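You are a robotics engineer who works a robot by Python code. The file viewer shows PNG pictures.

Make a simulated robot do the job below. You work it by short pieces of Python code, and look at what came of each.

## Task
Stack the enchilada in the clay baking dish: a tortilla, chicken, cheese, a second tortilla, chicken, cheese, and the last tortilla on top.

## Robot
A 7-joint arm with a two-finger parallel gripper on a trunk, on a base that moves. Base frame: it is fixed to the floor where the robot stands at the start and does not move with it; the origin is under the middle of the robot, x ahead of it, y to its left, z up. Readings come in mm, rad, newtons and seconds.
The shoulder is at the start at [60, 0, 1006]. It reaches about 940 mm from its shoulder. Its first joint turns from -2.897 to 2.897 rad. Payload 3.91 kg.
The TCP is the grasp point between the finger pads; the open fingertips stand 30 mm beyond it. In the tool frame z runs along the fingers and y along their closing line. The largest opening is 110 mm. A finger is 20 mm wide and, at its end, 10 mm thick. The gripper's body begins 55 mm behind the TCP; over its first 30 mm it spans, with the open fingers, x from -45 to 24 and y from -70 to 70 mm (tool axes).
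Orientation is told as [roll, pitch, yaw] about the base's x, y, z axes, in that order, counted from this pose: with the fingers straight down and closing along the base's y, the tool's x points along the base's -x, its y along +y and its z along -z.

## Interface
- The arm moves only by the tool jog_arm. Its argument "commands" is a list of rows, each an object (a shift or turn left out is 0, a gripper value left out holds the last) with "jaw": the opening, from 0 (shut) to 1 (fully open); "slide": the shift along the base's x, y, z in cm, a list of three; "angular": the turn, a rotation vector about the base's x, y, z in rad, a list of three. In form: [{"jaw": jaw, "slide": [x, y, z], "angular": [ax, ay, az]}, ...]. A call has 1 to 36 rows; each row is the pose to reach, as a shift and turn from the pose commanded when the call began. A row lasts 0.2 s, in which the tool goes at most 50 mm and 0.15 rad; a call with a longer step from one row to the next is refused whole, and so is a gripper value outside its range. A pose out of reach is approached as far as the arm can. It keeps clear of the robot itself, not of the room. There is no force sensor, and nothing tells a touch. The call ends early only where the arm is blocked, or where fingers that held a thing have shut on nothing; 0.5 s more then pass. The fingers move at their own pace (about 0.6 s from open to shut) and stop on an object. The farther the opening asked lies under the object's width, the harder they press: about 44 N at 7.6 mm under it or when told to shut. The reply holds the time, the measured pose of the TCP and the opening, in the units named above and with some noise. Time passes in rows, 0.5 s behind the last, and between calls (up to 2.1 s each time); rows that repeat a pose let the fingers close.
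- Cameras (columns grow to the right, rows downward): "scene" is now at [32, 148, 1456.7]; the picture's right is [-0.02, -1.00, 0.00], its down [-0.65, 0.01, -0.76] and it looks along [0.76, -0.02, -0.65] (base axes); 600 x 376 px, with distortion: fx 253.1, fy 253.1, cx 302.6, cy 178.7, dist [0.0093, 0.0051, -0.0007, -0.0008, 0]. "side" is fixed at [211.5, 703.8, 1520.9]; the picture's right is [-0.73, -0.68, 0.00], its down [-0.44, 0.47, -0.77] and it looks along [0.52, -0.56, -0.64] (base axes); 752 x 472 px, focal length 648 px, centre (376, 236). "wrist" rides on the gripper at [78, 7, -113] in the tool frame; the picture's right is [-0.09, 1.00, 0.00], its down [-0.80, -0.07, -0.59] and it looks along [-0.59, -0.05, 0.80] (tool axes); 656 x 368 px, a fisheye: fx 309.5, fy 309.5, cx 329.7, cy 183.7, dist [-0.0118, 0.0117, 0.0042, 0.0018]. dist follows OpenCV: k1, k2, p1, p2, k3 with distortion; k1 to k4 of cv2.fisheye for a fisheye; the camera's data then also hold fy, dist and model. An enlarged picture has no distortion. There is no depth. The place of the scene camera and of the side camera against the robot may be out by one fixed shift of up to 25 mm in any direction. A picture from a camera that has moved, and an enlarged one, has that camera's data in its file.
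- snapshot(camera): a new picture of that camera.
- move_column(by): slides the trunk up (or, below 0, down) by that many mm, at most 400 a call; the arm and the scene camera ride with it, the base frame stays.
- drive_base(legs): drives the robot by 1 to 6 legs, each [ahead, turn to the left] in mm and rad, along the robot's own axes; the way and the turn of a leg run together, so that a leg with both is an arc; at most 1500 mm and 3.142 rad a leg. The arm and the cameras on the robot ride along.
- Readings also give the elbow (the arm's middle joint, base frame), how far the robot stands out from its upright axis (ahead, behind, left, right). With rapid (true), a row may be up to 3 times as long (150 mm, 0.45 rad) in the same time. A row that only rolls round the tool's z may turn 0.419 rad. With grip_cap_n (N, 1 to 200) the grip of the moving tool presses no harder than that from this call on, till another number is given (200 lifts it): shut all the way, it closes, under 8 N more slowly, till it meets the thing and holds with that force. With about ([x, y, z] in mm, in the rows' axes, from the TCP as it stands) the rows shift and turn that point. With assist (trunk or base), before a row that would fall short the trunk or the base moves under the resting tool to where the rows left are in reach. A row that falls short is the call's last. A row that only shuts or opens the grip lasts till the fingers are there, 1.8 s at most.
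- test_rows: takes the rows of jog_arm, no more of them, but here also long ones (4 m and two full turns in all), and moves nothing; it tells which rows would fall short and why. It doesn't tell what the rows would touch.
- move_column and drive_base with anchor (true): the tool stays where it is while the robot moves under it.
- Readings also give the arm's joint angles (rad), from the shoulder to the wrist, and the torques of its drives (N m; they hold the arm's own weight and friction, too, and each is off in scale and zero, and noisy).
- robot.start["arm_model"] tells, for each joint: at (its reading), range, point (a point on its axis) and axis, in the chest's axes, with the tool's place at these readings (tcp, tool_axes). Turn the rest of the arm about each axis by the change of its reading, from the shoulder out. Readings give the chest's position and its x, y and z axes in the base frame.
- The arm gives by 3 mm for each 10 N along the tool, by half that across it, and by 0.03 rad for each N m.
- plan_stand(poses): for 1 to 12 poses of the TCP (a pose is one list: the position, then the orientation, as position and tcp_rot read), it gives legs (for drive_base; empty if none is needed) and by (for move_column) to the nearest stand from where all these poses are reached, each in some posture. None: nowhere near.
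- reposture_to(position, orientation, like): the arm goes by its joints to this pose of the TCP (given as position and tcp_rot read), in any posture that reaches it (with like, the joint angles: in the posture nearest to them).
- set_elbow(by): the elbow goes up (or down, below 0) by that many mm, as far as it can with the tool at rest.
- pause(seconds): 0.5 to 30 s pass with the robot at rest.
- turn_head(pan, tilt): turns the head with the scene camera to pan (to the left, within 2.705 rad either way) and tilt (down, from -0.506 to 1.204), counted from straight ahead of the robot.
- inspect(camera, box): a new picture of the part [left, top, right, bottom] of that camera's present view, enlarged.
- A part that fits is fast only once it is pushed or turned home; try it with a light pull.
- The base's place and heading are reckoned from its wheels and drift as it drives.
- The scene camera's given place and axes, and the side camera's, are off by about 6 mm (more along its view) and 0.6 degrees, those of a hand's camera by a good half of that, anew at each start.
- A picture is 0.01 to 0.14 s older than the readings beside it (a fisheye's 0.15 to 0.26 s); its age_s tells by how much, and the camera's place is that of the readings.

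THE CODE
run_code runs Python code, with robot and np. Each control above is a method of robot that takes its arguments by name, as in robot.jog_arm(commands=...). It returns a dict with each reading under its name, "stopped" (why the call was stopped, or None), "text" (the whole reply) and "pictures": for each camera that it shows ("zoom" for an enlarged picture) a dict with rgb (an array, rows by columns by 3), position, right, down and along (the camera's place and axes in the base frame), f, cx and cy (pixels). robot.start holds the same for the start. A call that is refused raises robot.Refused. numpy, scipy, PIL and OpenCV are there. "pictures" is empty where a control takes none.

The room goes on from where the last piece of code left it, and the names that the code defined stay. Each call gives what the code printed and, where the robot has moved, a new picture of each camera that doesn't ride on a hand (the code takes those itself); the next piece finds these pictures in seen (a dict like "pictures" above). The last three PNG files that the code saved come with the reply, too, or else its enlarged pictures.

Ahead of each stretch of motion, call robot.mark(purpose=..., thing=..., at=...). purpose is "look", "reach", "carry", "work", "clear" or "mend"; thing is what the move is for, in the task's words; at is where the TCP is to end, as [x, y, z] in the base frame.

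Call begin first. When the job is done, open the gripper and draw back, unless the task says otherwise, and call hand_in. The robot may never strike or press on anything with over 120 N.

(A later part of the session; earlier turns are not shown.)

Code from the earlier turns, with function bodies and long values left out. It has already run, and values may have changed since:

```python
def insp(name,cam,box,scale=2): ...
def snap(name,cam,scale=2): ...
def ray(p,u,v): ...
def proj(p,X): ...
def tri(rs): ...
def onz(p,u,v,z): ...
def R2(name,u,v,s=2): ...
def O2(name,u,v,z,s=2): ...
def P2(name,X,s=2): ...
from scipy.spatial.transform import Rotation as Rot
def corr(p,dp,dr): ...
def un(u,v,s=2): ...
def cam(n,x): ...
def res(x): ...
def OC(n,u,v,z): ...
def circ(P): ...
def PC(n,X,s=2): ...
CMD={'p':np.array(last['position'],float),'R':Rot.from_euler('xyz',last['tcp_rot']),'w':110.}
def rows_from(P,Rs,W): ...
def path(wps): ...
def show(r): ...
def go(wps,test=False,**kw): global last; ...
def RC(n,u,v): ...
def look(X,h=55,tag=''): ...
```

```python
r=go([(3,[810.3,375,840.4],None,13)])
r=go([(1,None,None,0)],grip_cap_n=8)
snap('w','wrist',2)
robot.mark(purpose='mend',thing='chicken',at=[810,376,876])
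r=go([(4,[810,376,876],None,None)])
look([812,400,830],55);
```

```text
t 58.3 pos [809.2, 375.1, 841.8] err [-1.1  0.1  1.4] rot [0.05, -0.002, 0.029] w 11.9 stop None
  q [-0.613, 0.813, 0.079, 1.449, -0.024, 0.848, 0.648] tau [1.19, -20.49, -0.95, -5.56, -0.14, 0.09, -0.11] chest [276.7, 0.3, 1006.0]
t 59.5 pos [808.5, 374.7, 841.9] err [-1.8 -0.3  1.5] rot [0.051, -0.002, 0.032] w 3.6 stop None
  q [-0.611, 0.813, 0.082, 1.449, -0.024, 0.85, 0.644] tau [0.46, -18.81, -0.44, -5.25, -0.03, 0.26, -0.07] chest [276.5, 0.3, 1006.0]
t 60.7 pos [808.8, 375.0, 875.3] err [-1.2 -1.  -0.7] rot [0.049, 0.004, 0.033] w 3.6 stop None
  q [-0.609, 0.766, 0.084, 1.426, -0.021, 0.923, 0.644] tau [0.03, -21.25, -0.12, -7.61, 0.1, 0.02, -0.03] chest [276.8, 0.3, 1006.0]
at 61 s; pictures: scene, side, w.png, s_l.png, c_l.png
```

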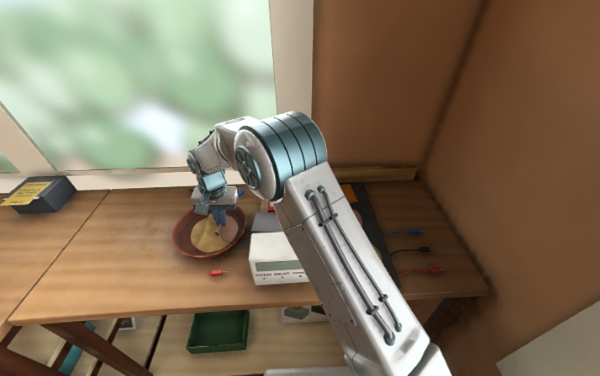

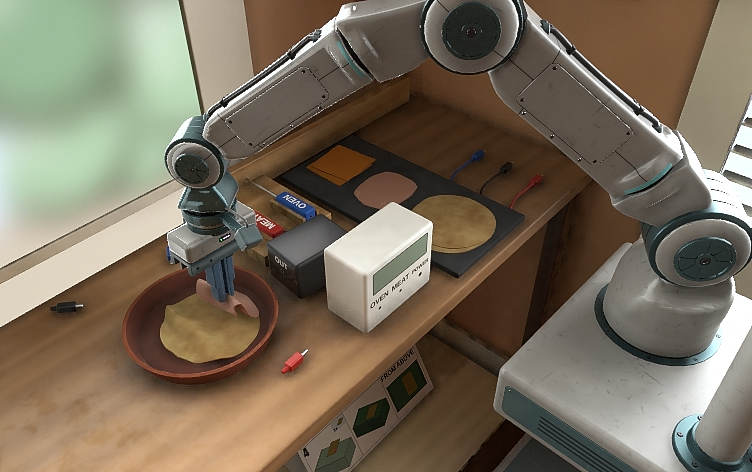

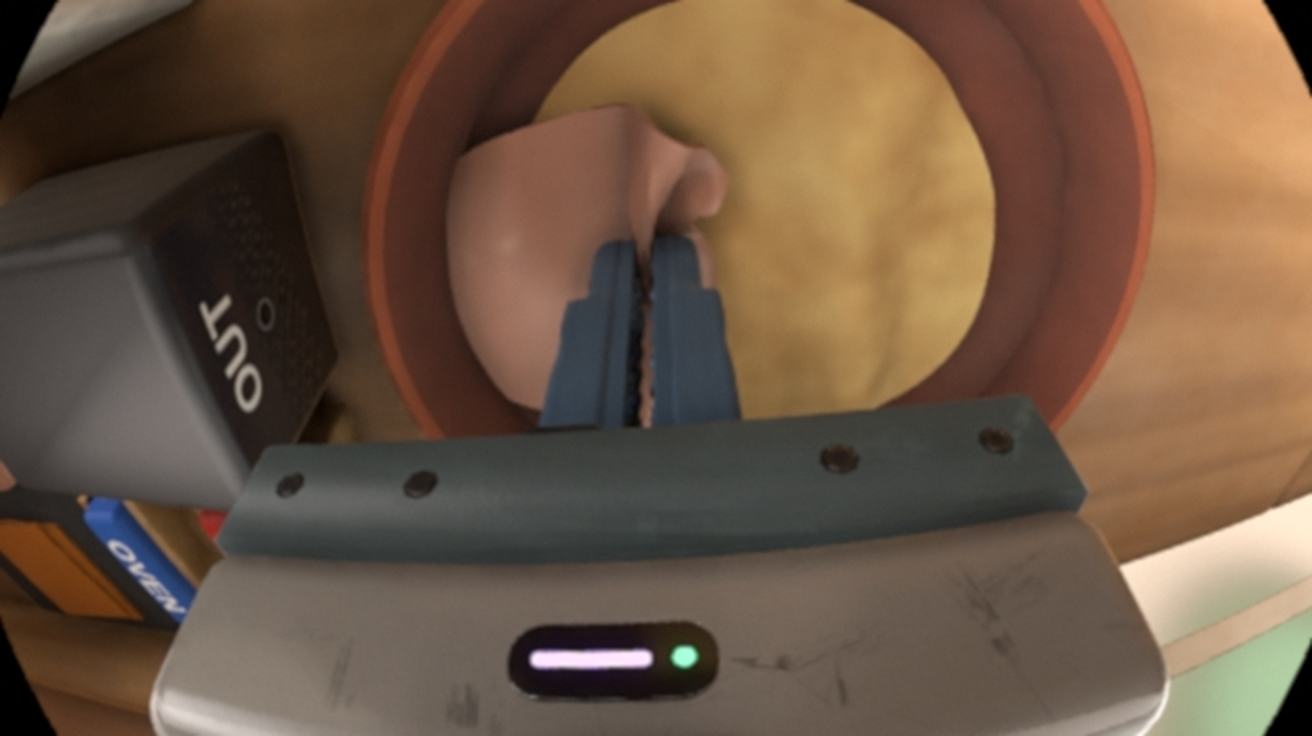

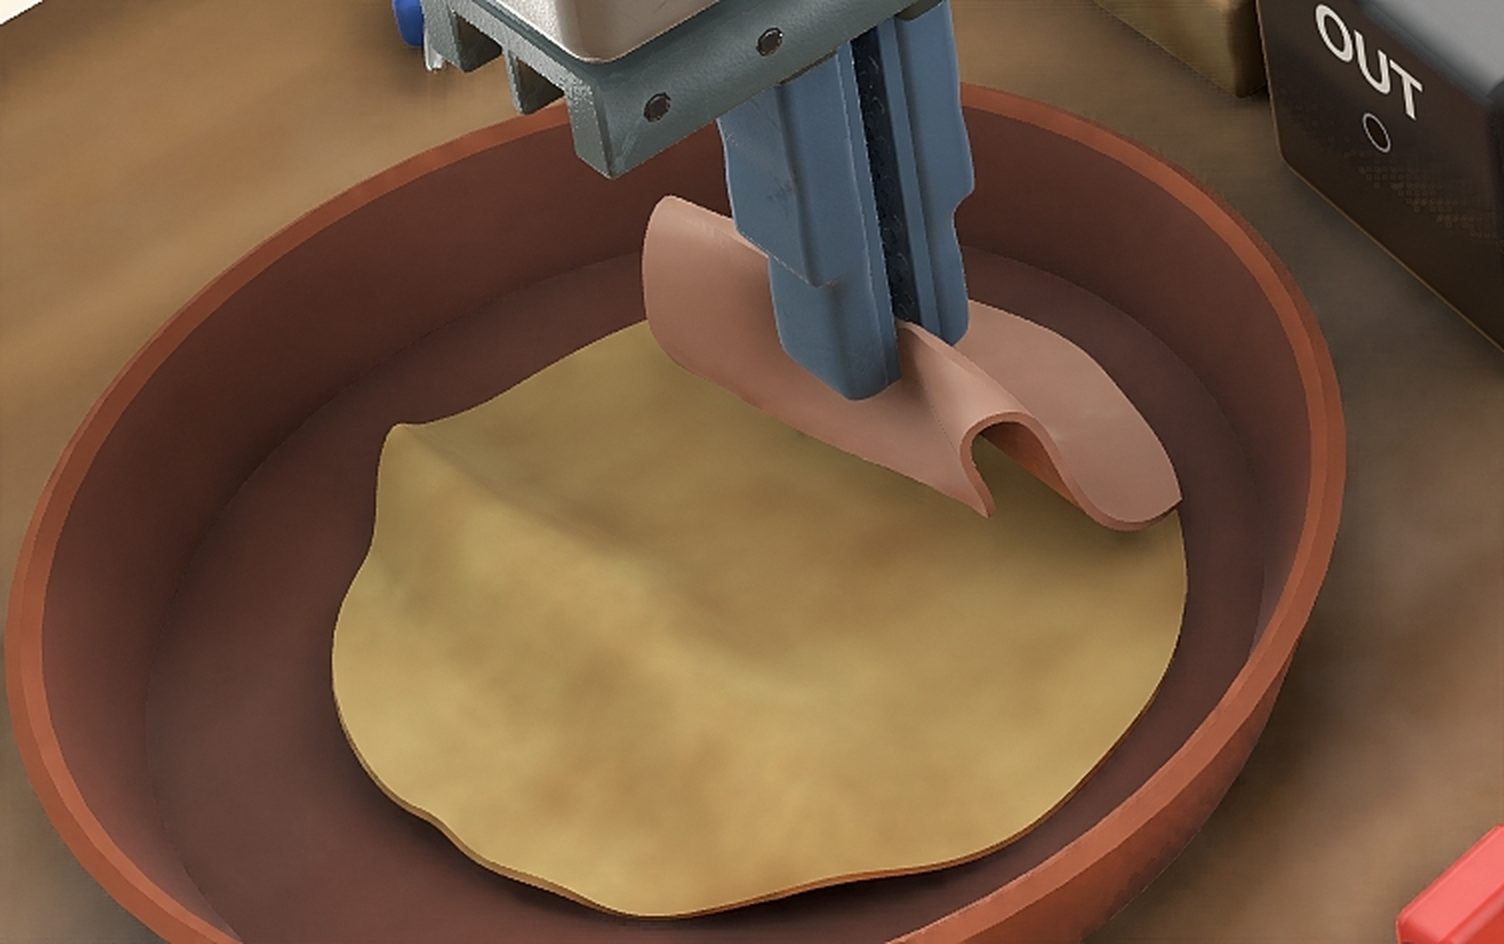

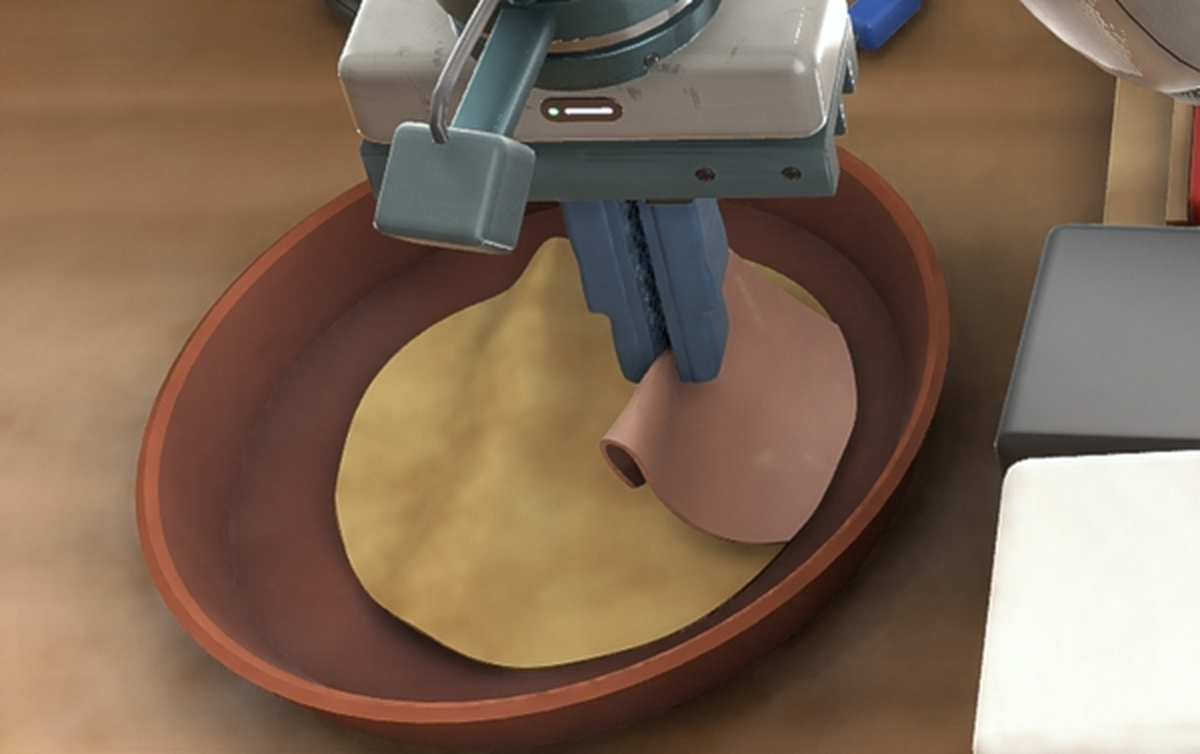

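```python
print('flap corner',tri([RC('c_l',638,487),RC('s_l',990,516)]),'main corner',tri([RC('c_l',790,542),RC('s_l',1181,499)]),OC('c_l',857,400,812))
for p in [(860,452),(770,410),(680,365)]:
    o,d=RC('s_l',*p); print([o+d*(y-o[1])/d[1] for y in (380,377,374)])
print('ridge',tri([RC('c_l',555,238),RC('s_l',398,424)]))
tt=[(335,490),(350,420),(400,352),(370,590),(530,667),(690,617),(770,555),(790,280),(825,310)]
print(circ([OC('c_l',*p,810.5) for p in tt]))
look([800,375,840],24,'z'); snap('w','wrist',2);
```

```text
flap corner (array([773. , 381. , 834.2]), [0.5059292324429177, 0.5059292324432563]) main corner (array([772.1, 345.3, 810.7]), [0.15258579550688886, 0.15258579550712925]) [819.3 335.  812. ]
[array([812.5, 380. , 819.7]), array([818.2, 377. , 813.4]), array([823.8, 374. , 807.1])]
[array([840.5, 380. , 810.2]), array([846.4, 377. , 803.8]), array([852.3, 374. , 797.4])]
[array([869.5, 380. , 801.2]), array([875.6, 377. , 794.7]), array([881.8, 374. , 788.2])]
ridge (array([873.1, 430.4, 822.4]), [0.5602604187263052, 0.5602604187263662])
(array([809.4, 405.6]), np.float64(71.0), np.float64(1.52))
at 61 s; pictures: s_lz.png, c_lz.png, w.png
```

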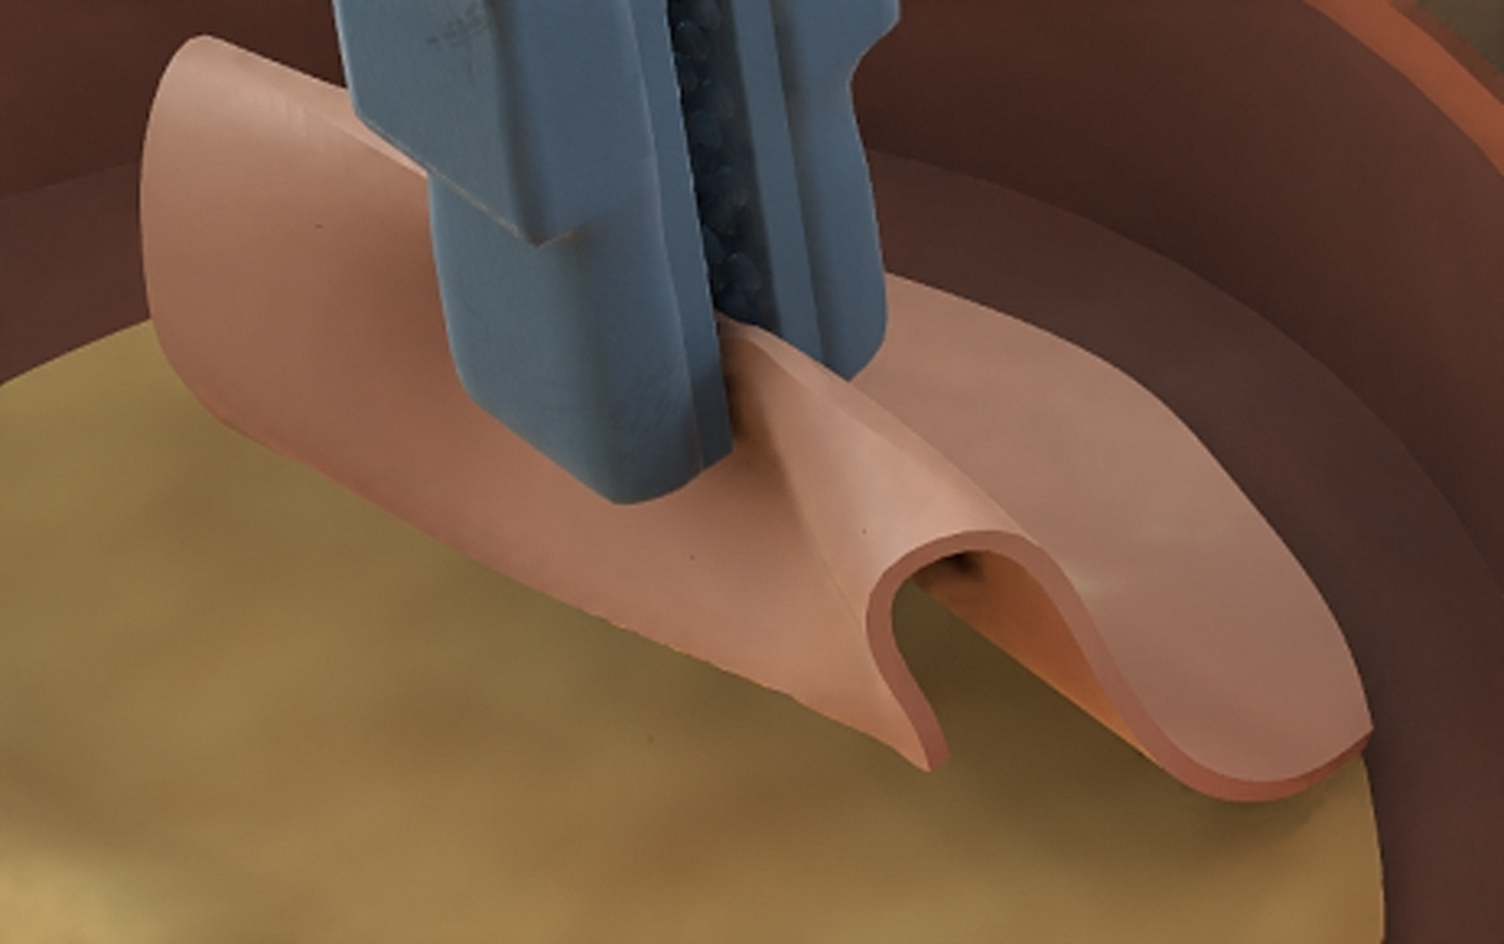

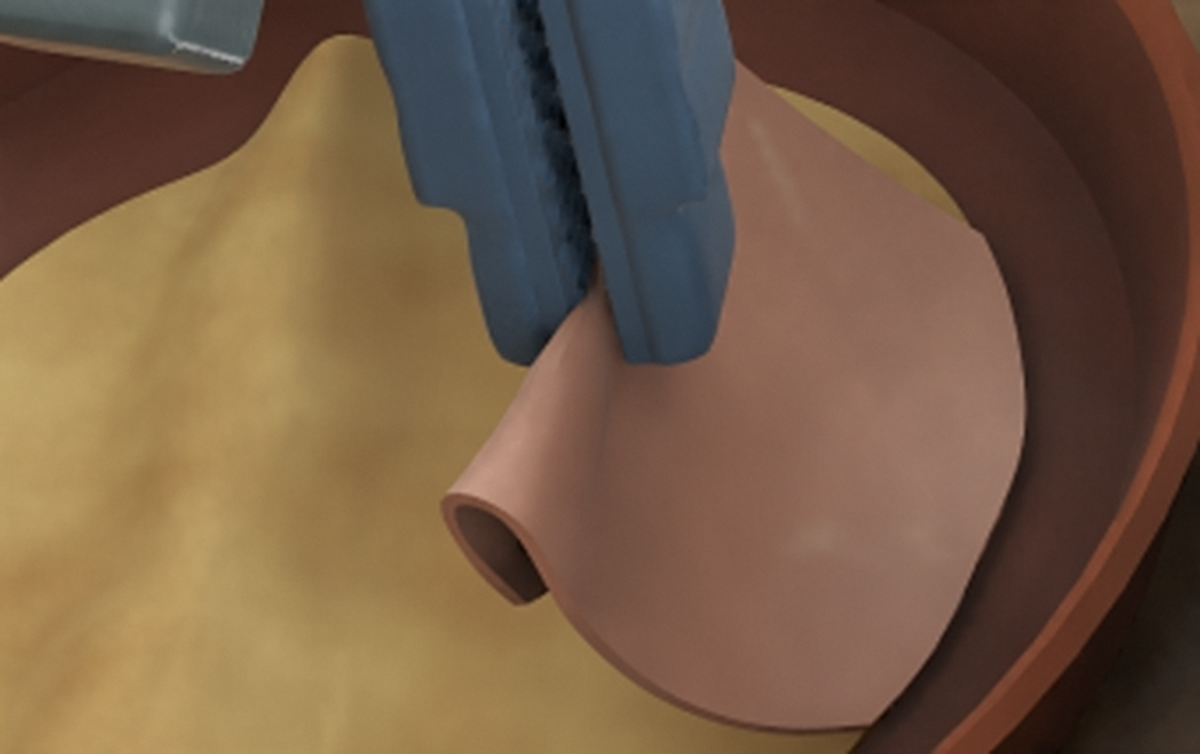

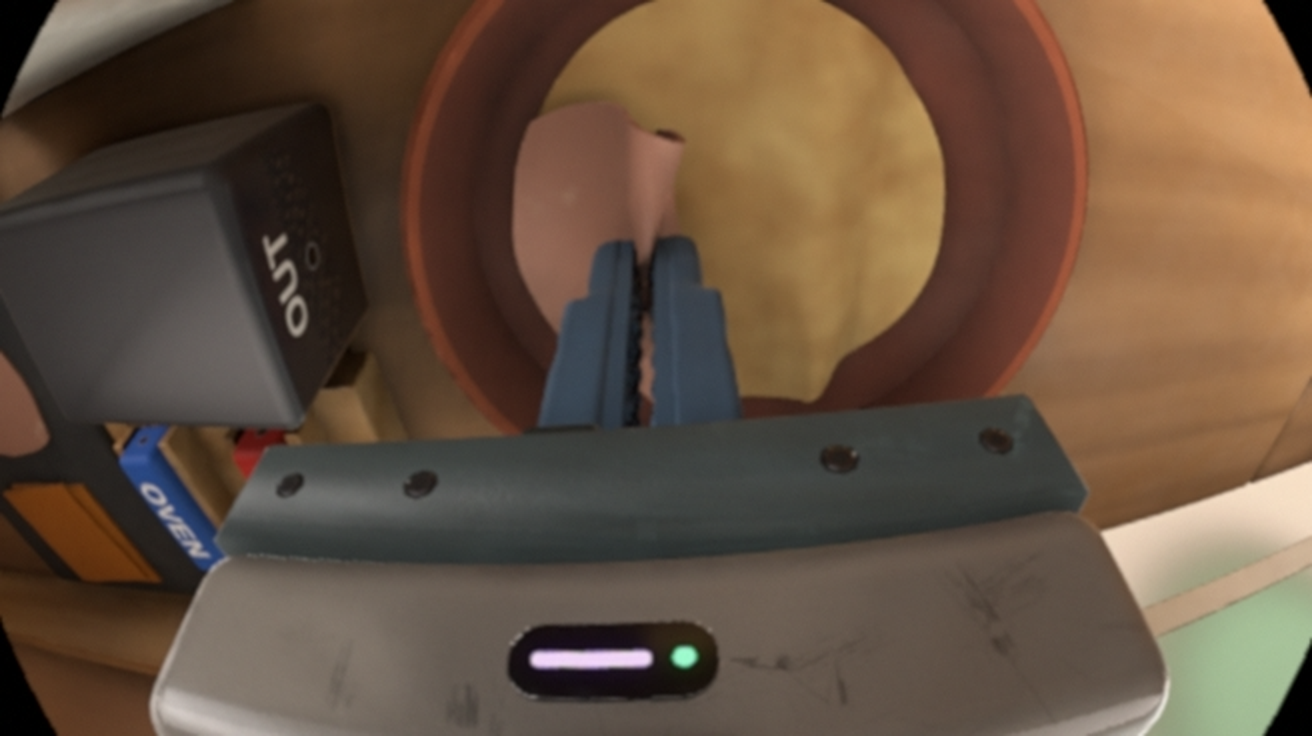

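```python
def tip(n,p,roll=0,w=None,yaw=0.03):
    R=Rot.from_euler('xyz',[roll,0,yaw]); return (n,np.array(p,float)+R.apply([0,0,30.]),[roll,0,yaw],w)
robot.mark(purpose='mend',thing='chicken',at=[809,420,841])
r=go([tip(4,[809,422,848],0.36),tip(3,[809,444,838],0.55)])
look([812,415,830],45); snap('w','wrist',2);
```

```text
t 62.5 pos [810.3, 428.2, 863.1] err [ 0.8 -0.1 -0.5] rot [0.55, -0.005, 0.032] w 3.5 stop None
  q [-0.307, 0.819, 0.442, 1.557, 0.291, 0.536, 0.302] tau [0.47, -21.57, 2.91, -6.7, 0.39, -0.08, -0.07] chest [277.0, 0.2, 1006.0]
at 63 s; pictures: scene, side, s_l.png, c_l.png, w.png
```

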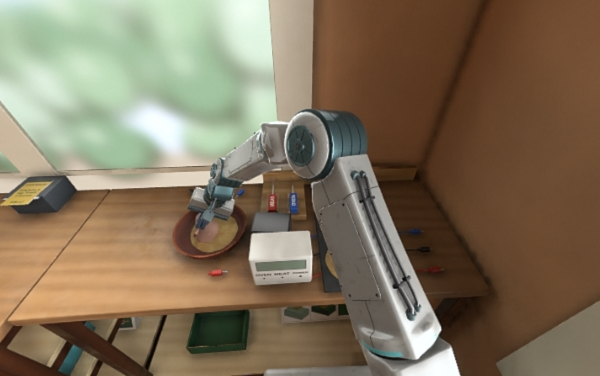

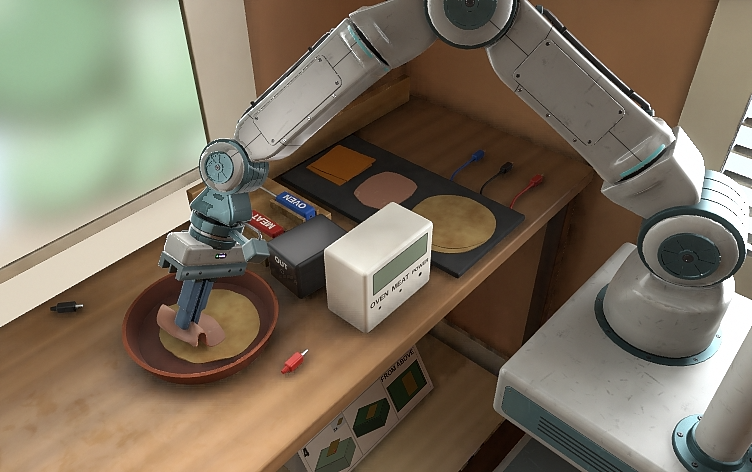

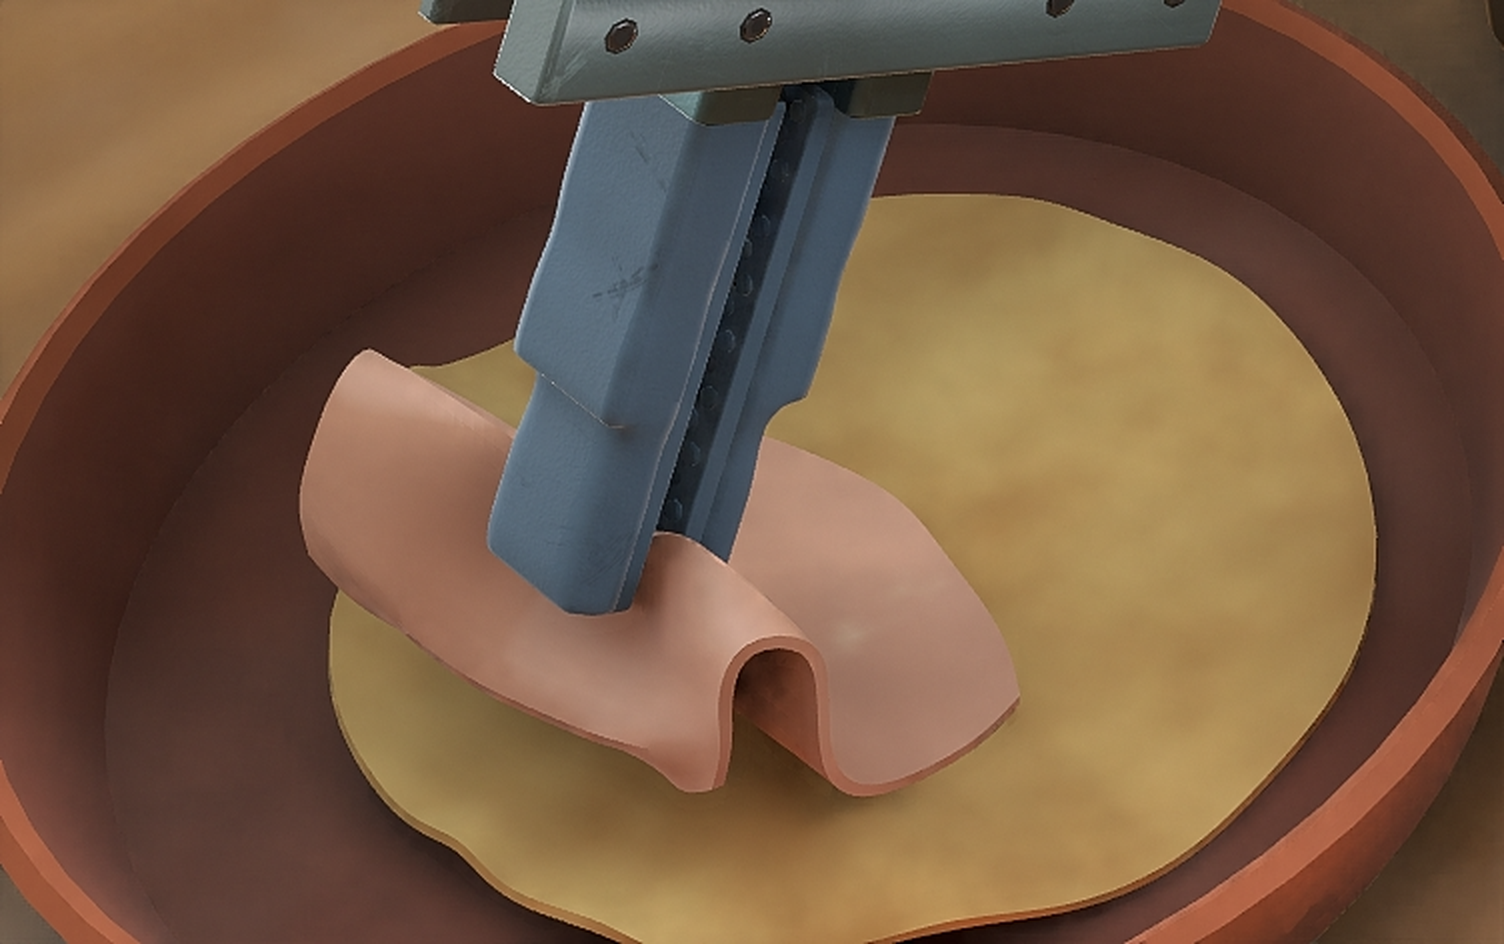

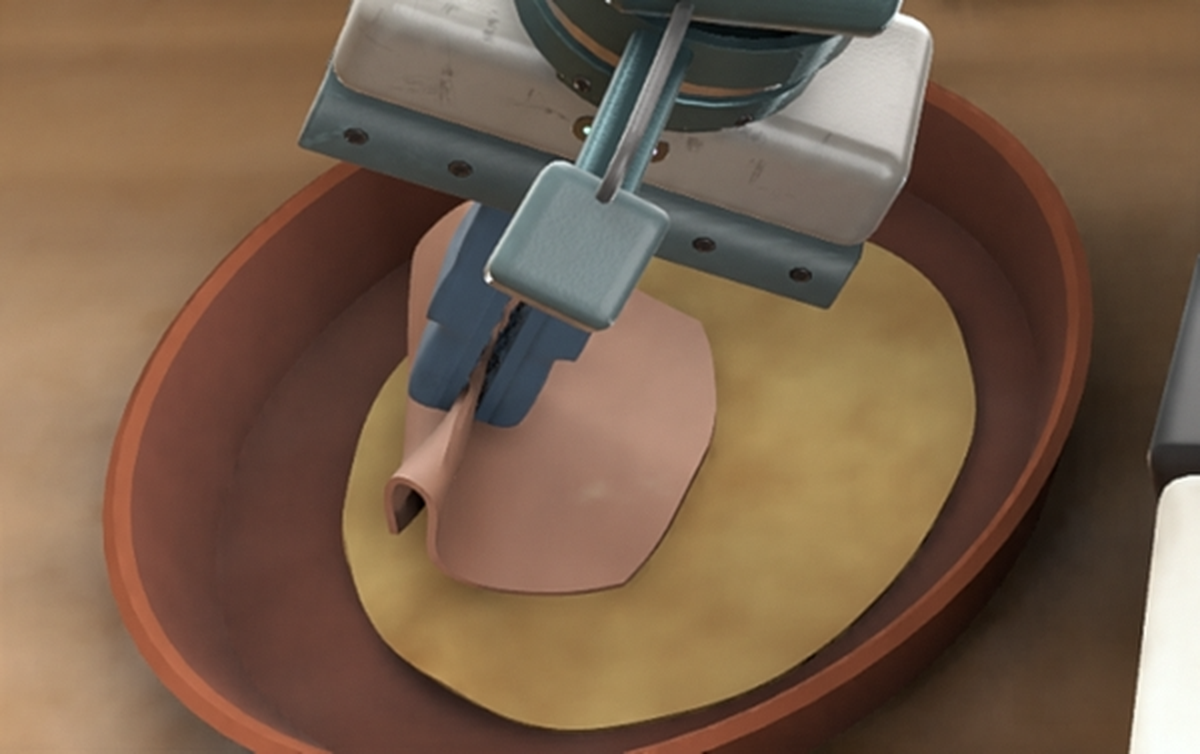

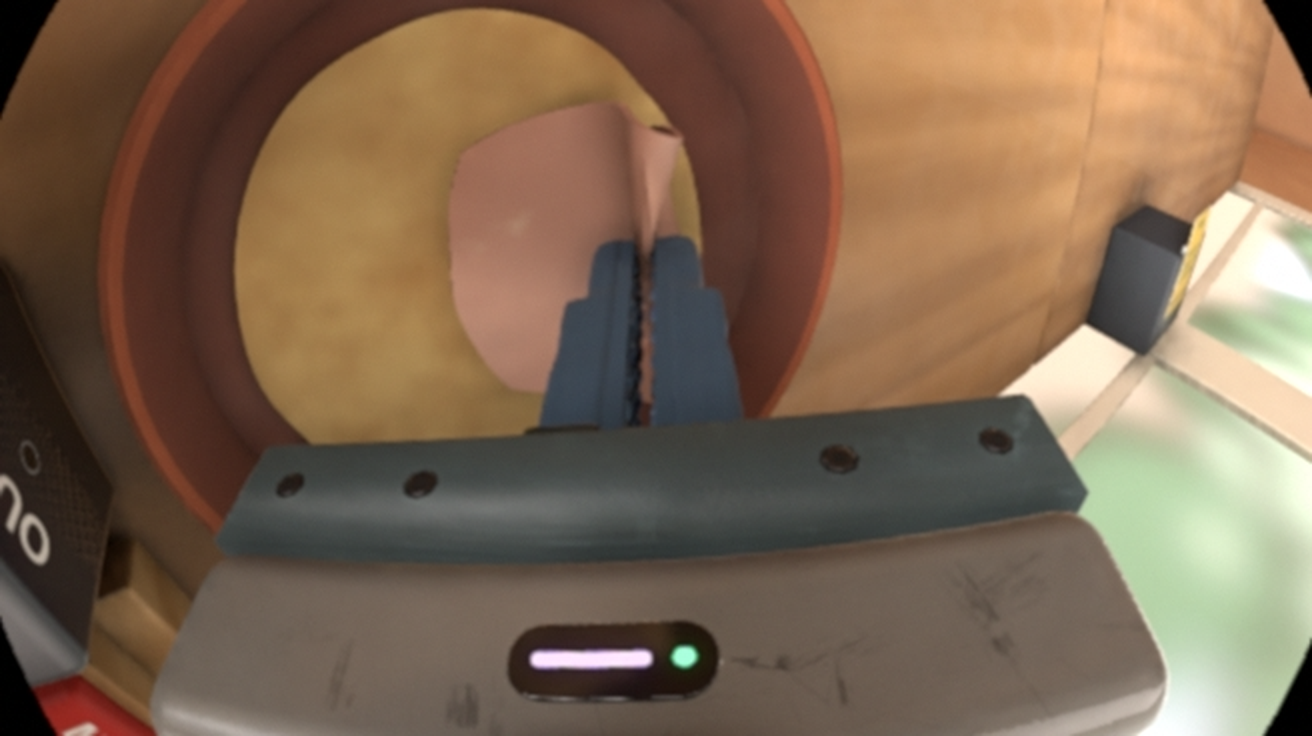

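```python
look([795,450,826],22,'z');
```

```text
at 63 s; pictures: s_lz.png, c_lz.png
```

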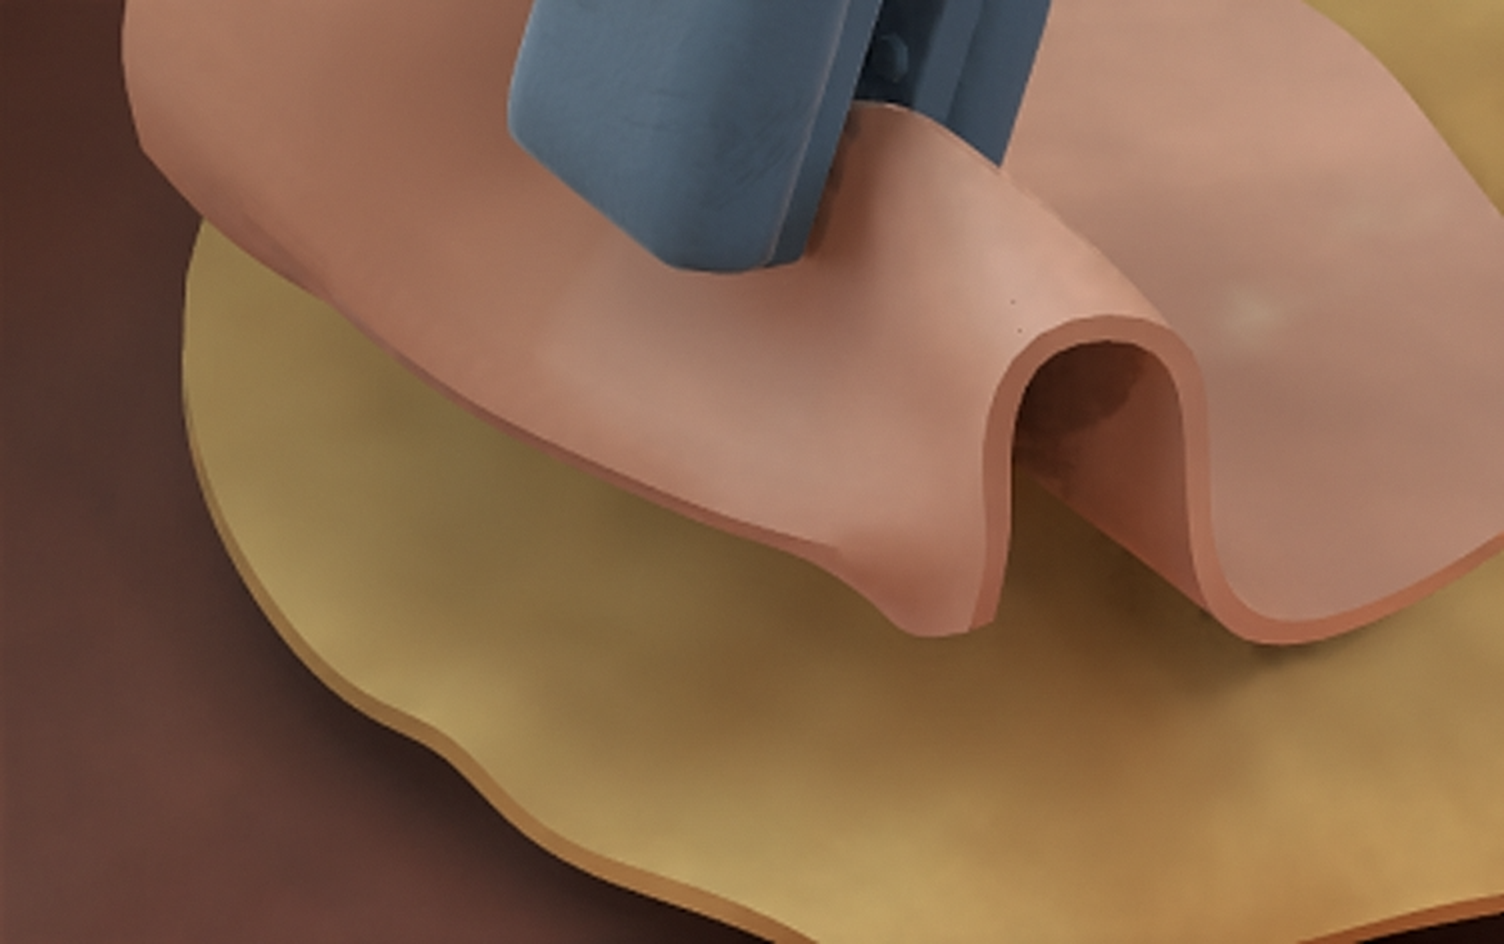

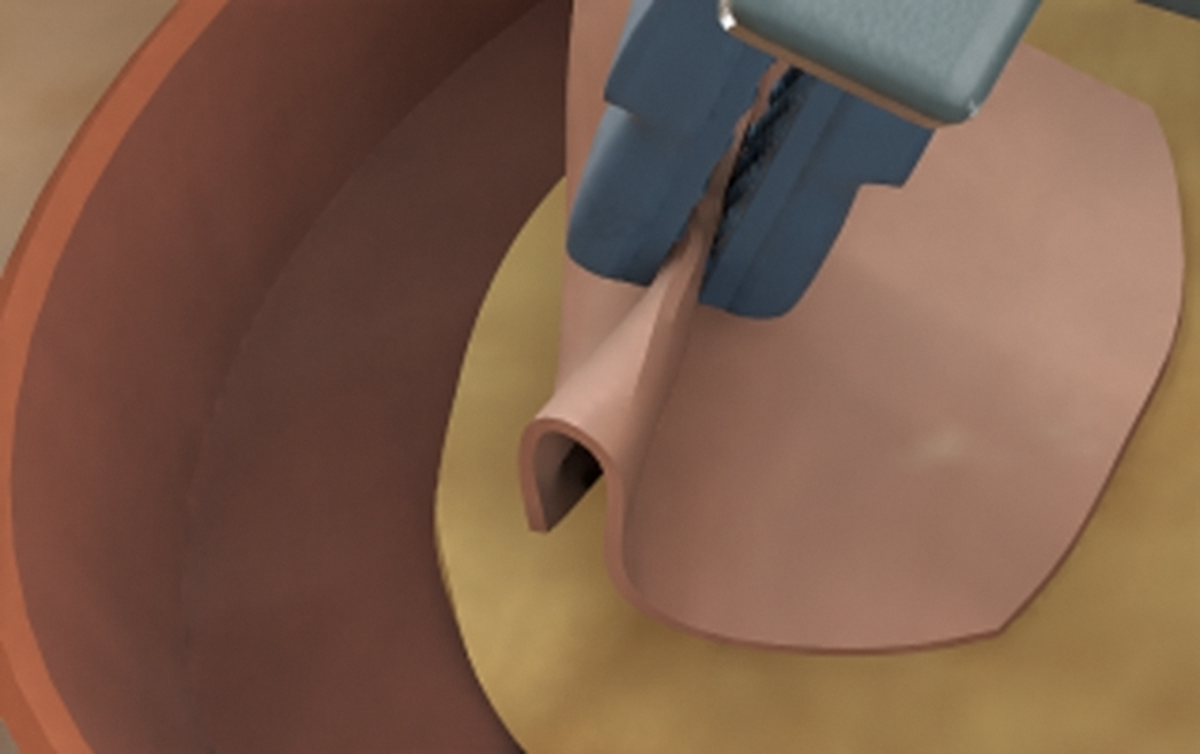

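```python
r=go([tip(2,[809,444,824],0.55),tip(2,[809,434,818.5],0.45),tip(3,[809,418,815.5],0.2),tip(2,[809,416,812],0.16)])
look([812,415,830],45); snap('w','wrist',2);
```

```text
t 64.8 pos [808.2, 408.8, 842.2] err [-0.9 -2.4  0.6] rot [0.158, -0.001, 0.031] w 3.4 stop None
  q [-0.613, 0.84, 0.108, 1.407, 0.065, 0.805, 0.6] tau [0.19, -21.17, -0.56, -5.89, -0.1, 0.05, -0.03] chest [276.6, 0.3, 1006.1]
at 65 s; pictures: scene, side, s_l.png, c_l.png, w.png
```

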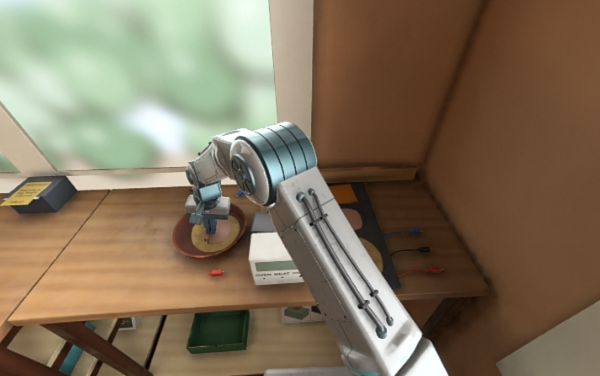

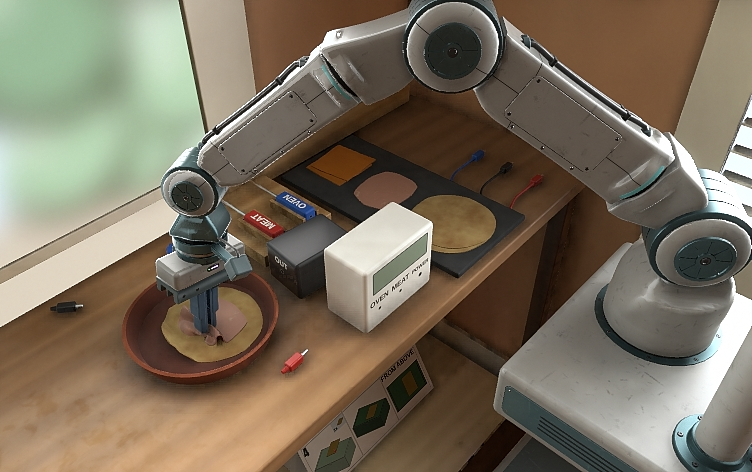

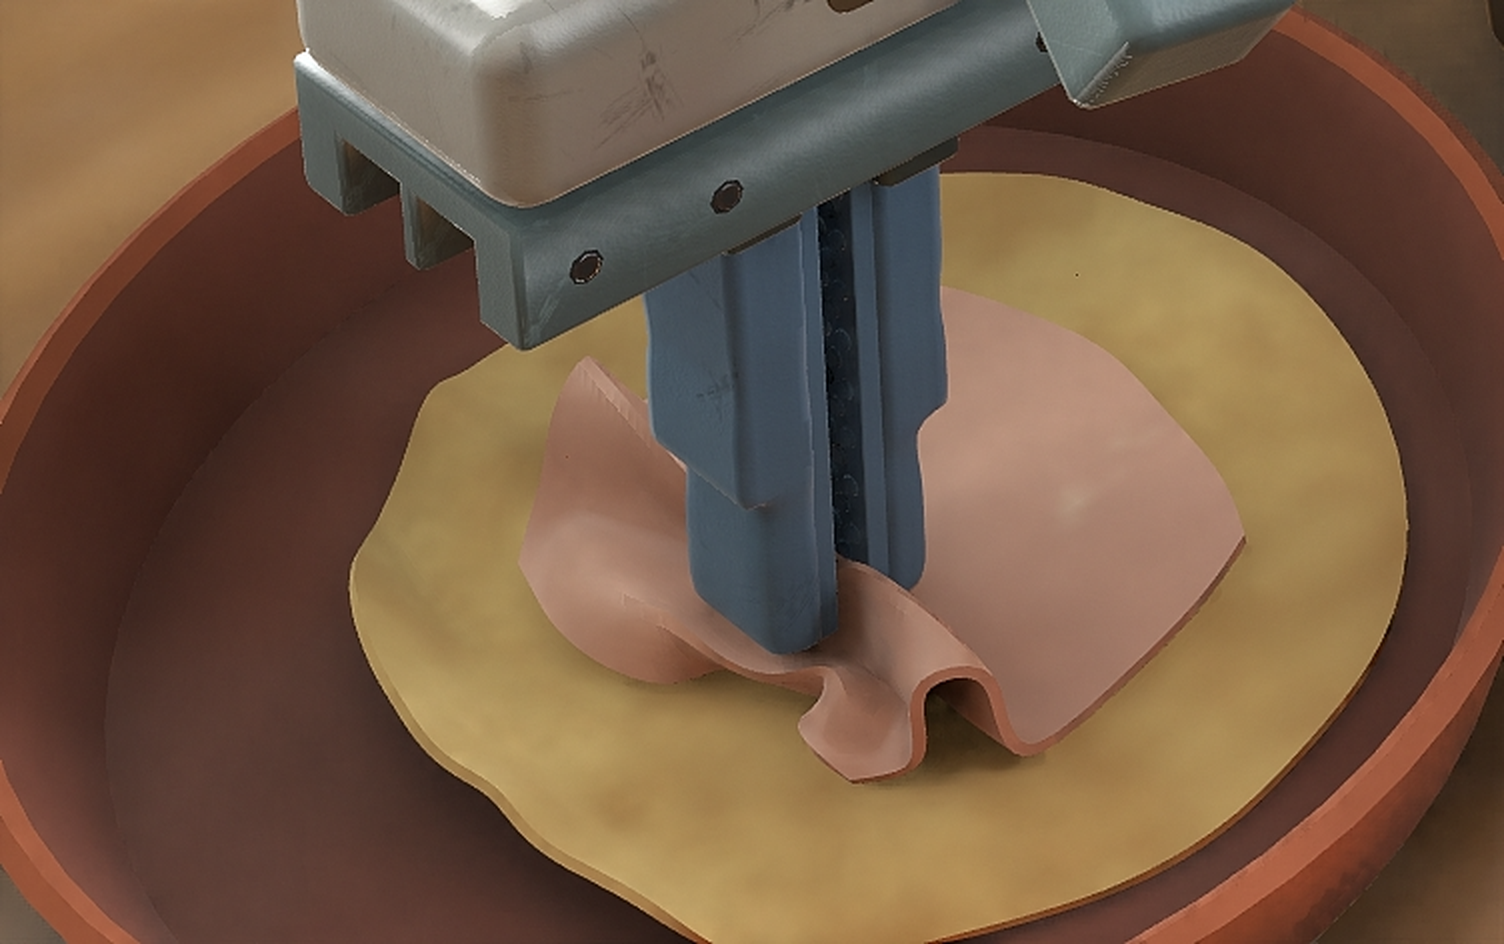

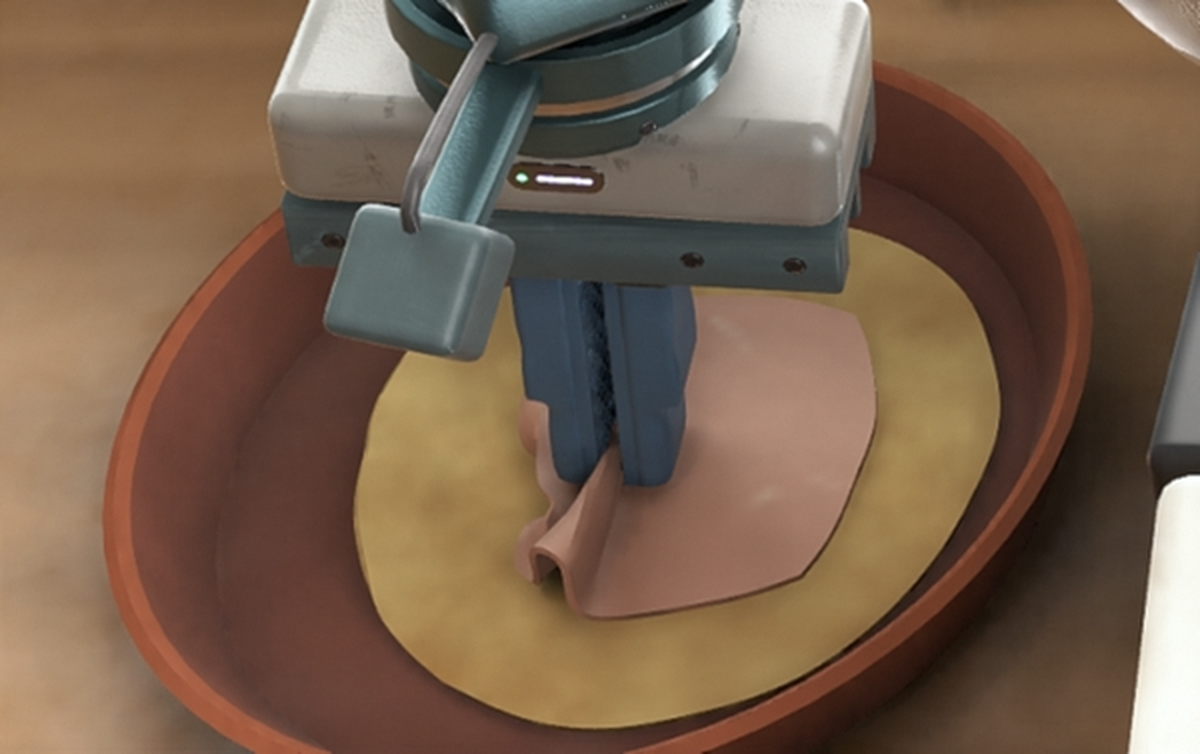

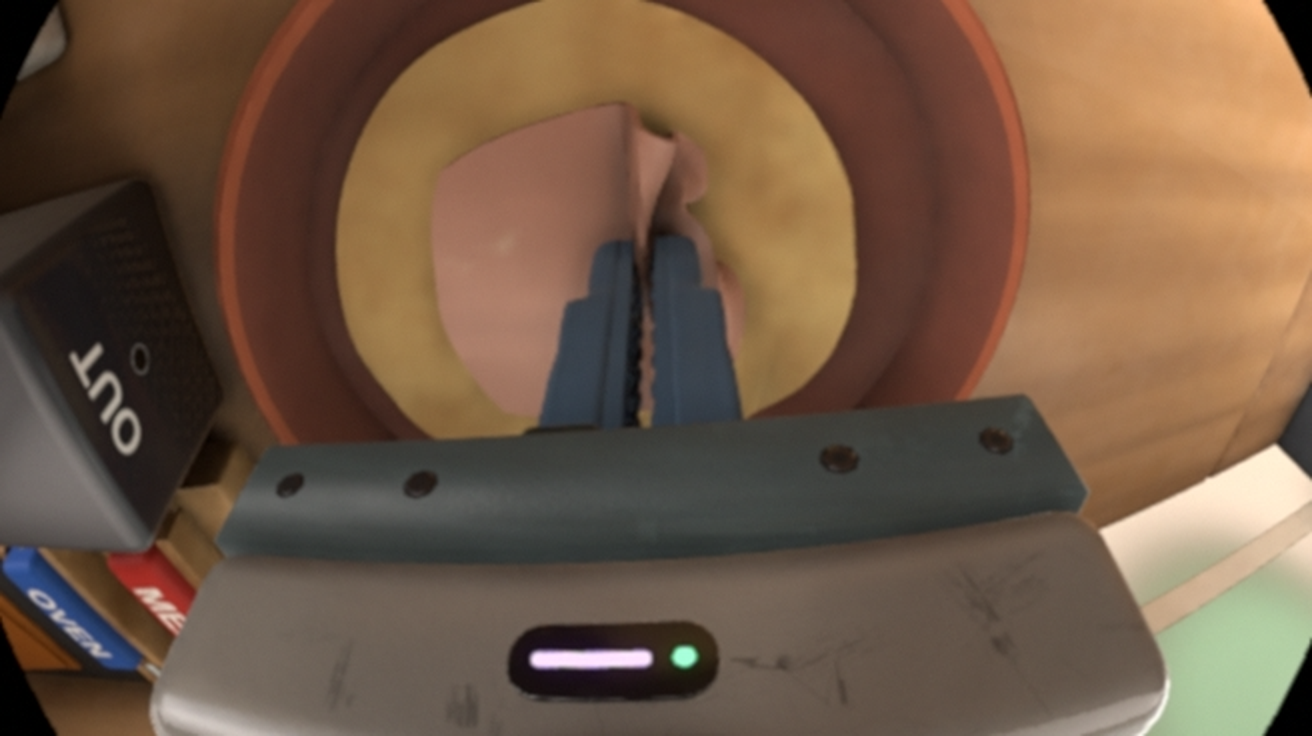

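```python
r=go([tip(1,[809,417,812],0.13,9),tip(2,[809,421,812],0.075,22),tip(2,[809,425,811.8],0.045,36)],grip_cap_n=200)
snap('w','wrist',2)
robot.mark(purpose='clear',thing='chicken',at=[811,415,885])
r=go([(3,[811,415,885],[0,0,0.03],40)])
look([812,415,830],50); 
```

```text
t 66.2 pos [808.5, 421.9, 841.8] err [-0.5 -1.8  0. ] rot [0.047, -0.002, 0.034] w 35.6 stop None
  q [-0.702, 0.887, 0.04, 1.297, 0.002, 0.93, 0.688] tau [0.56, -23.05, -0.41, -6.84, 0.12, -0.15, -0.05] chest [276.8, 0.6, 1006.0]
t 67.1 pos [808.4, 413.7, 884.7] err [-2.6 -1.3 -0.3] rot [0.0, 0.001, 0.032] w 38.2 stop None
  q [-0.712, 0.833, 0.021, 1.265, -0.017, 1.044, 0.7] tau [0.17, -23.16, -0.69, -7.42, -0.03, 0.07, -0.07] chest [276.9, 0.4, 1006.0]
at 67 s; pictures: scene, side, w.png, s_l.png, c_l.png
```

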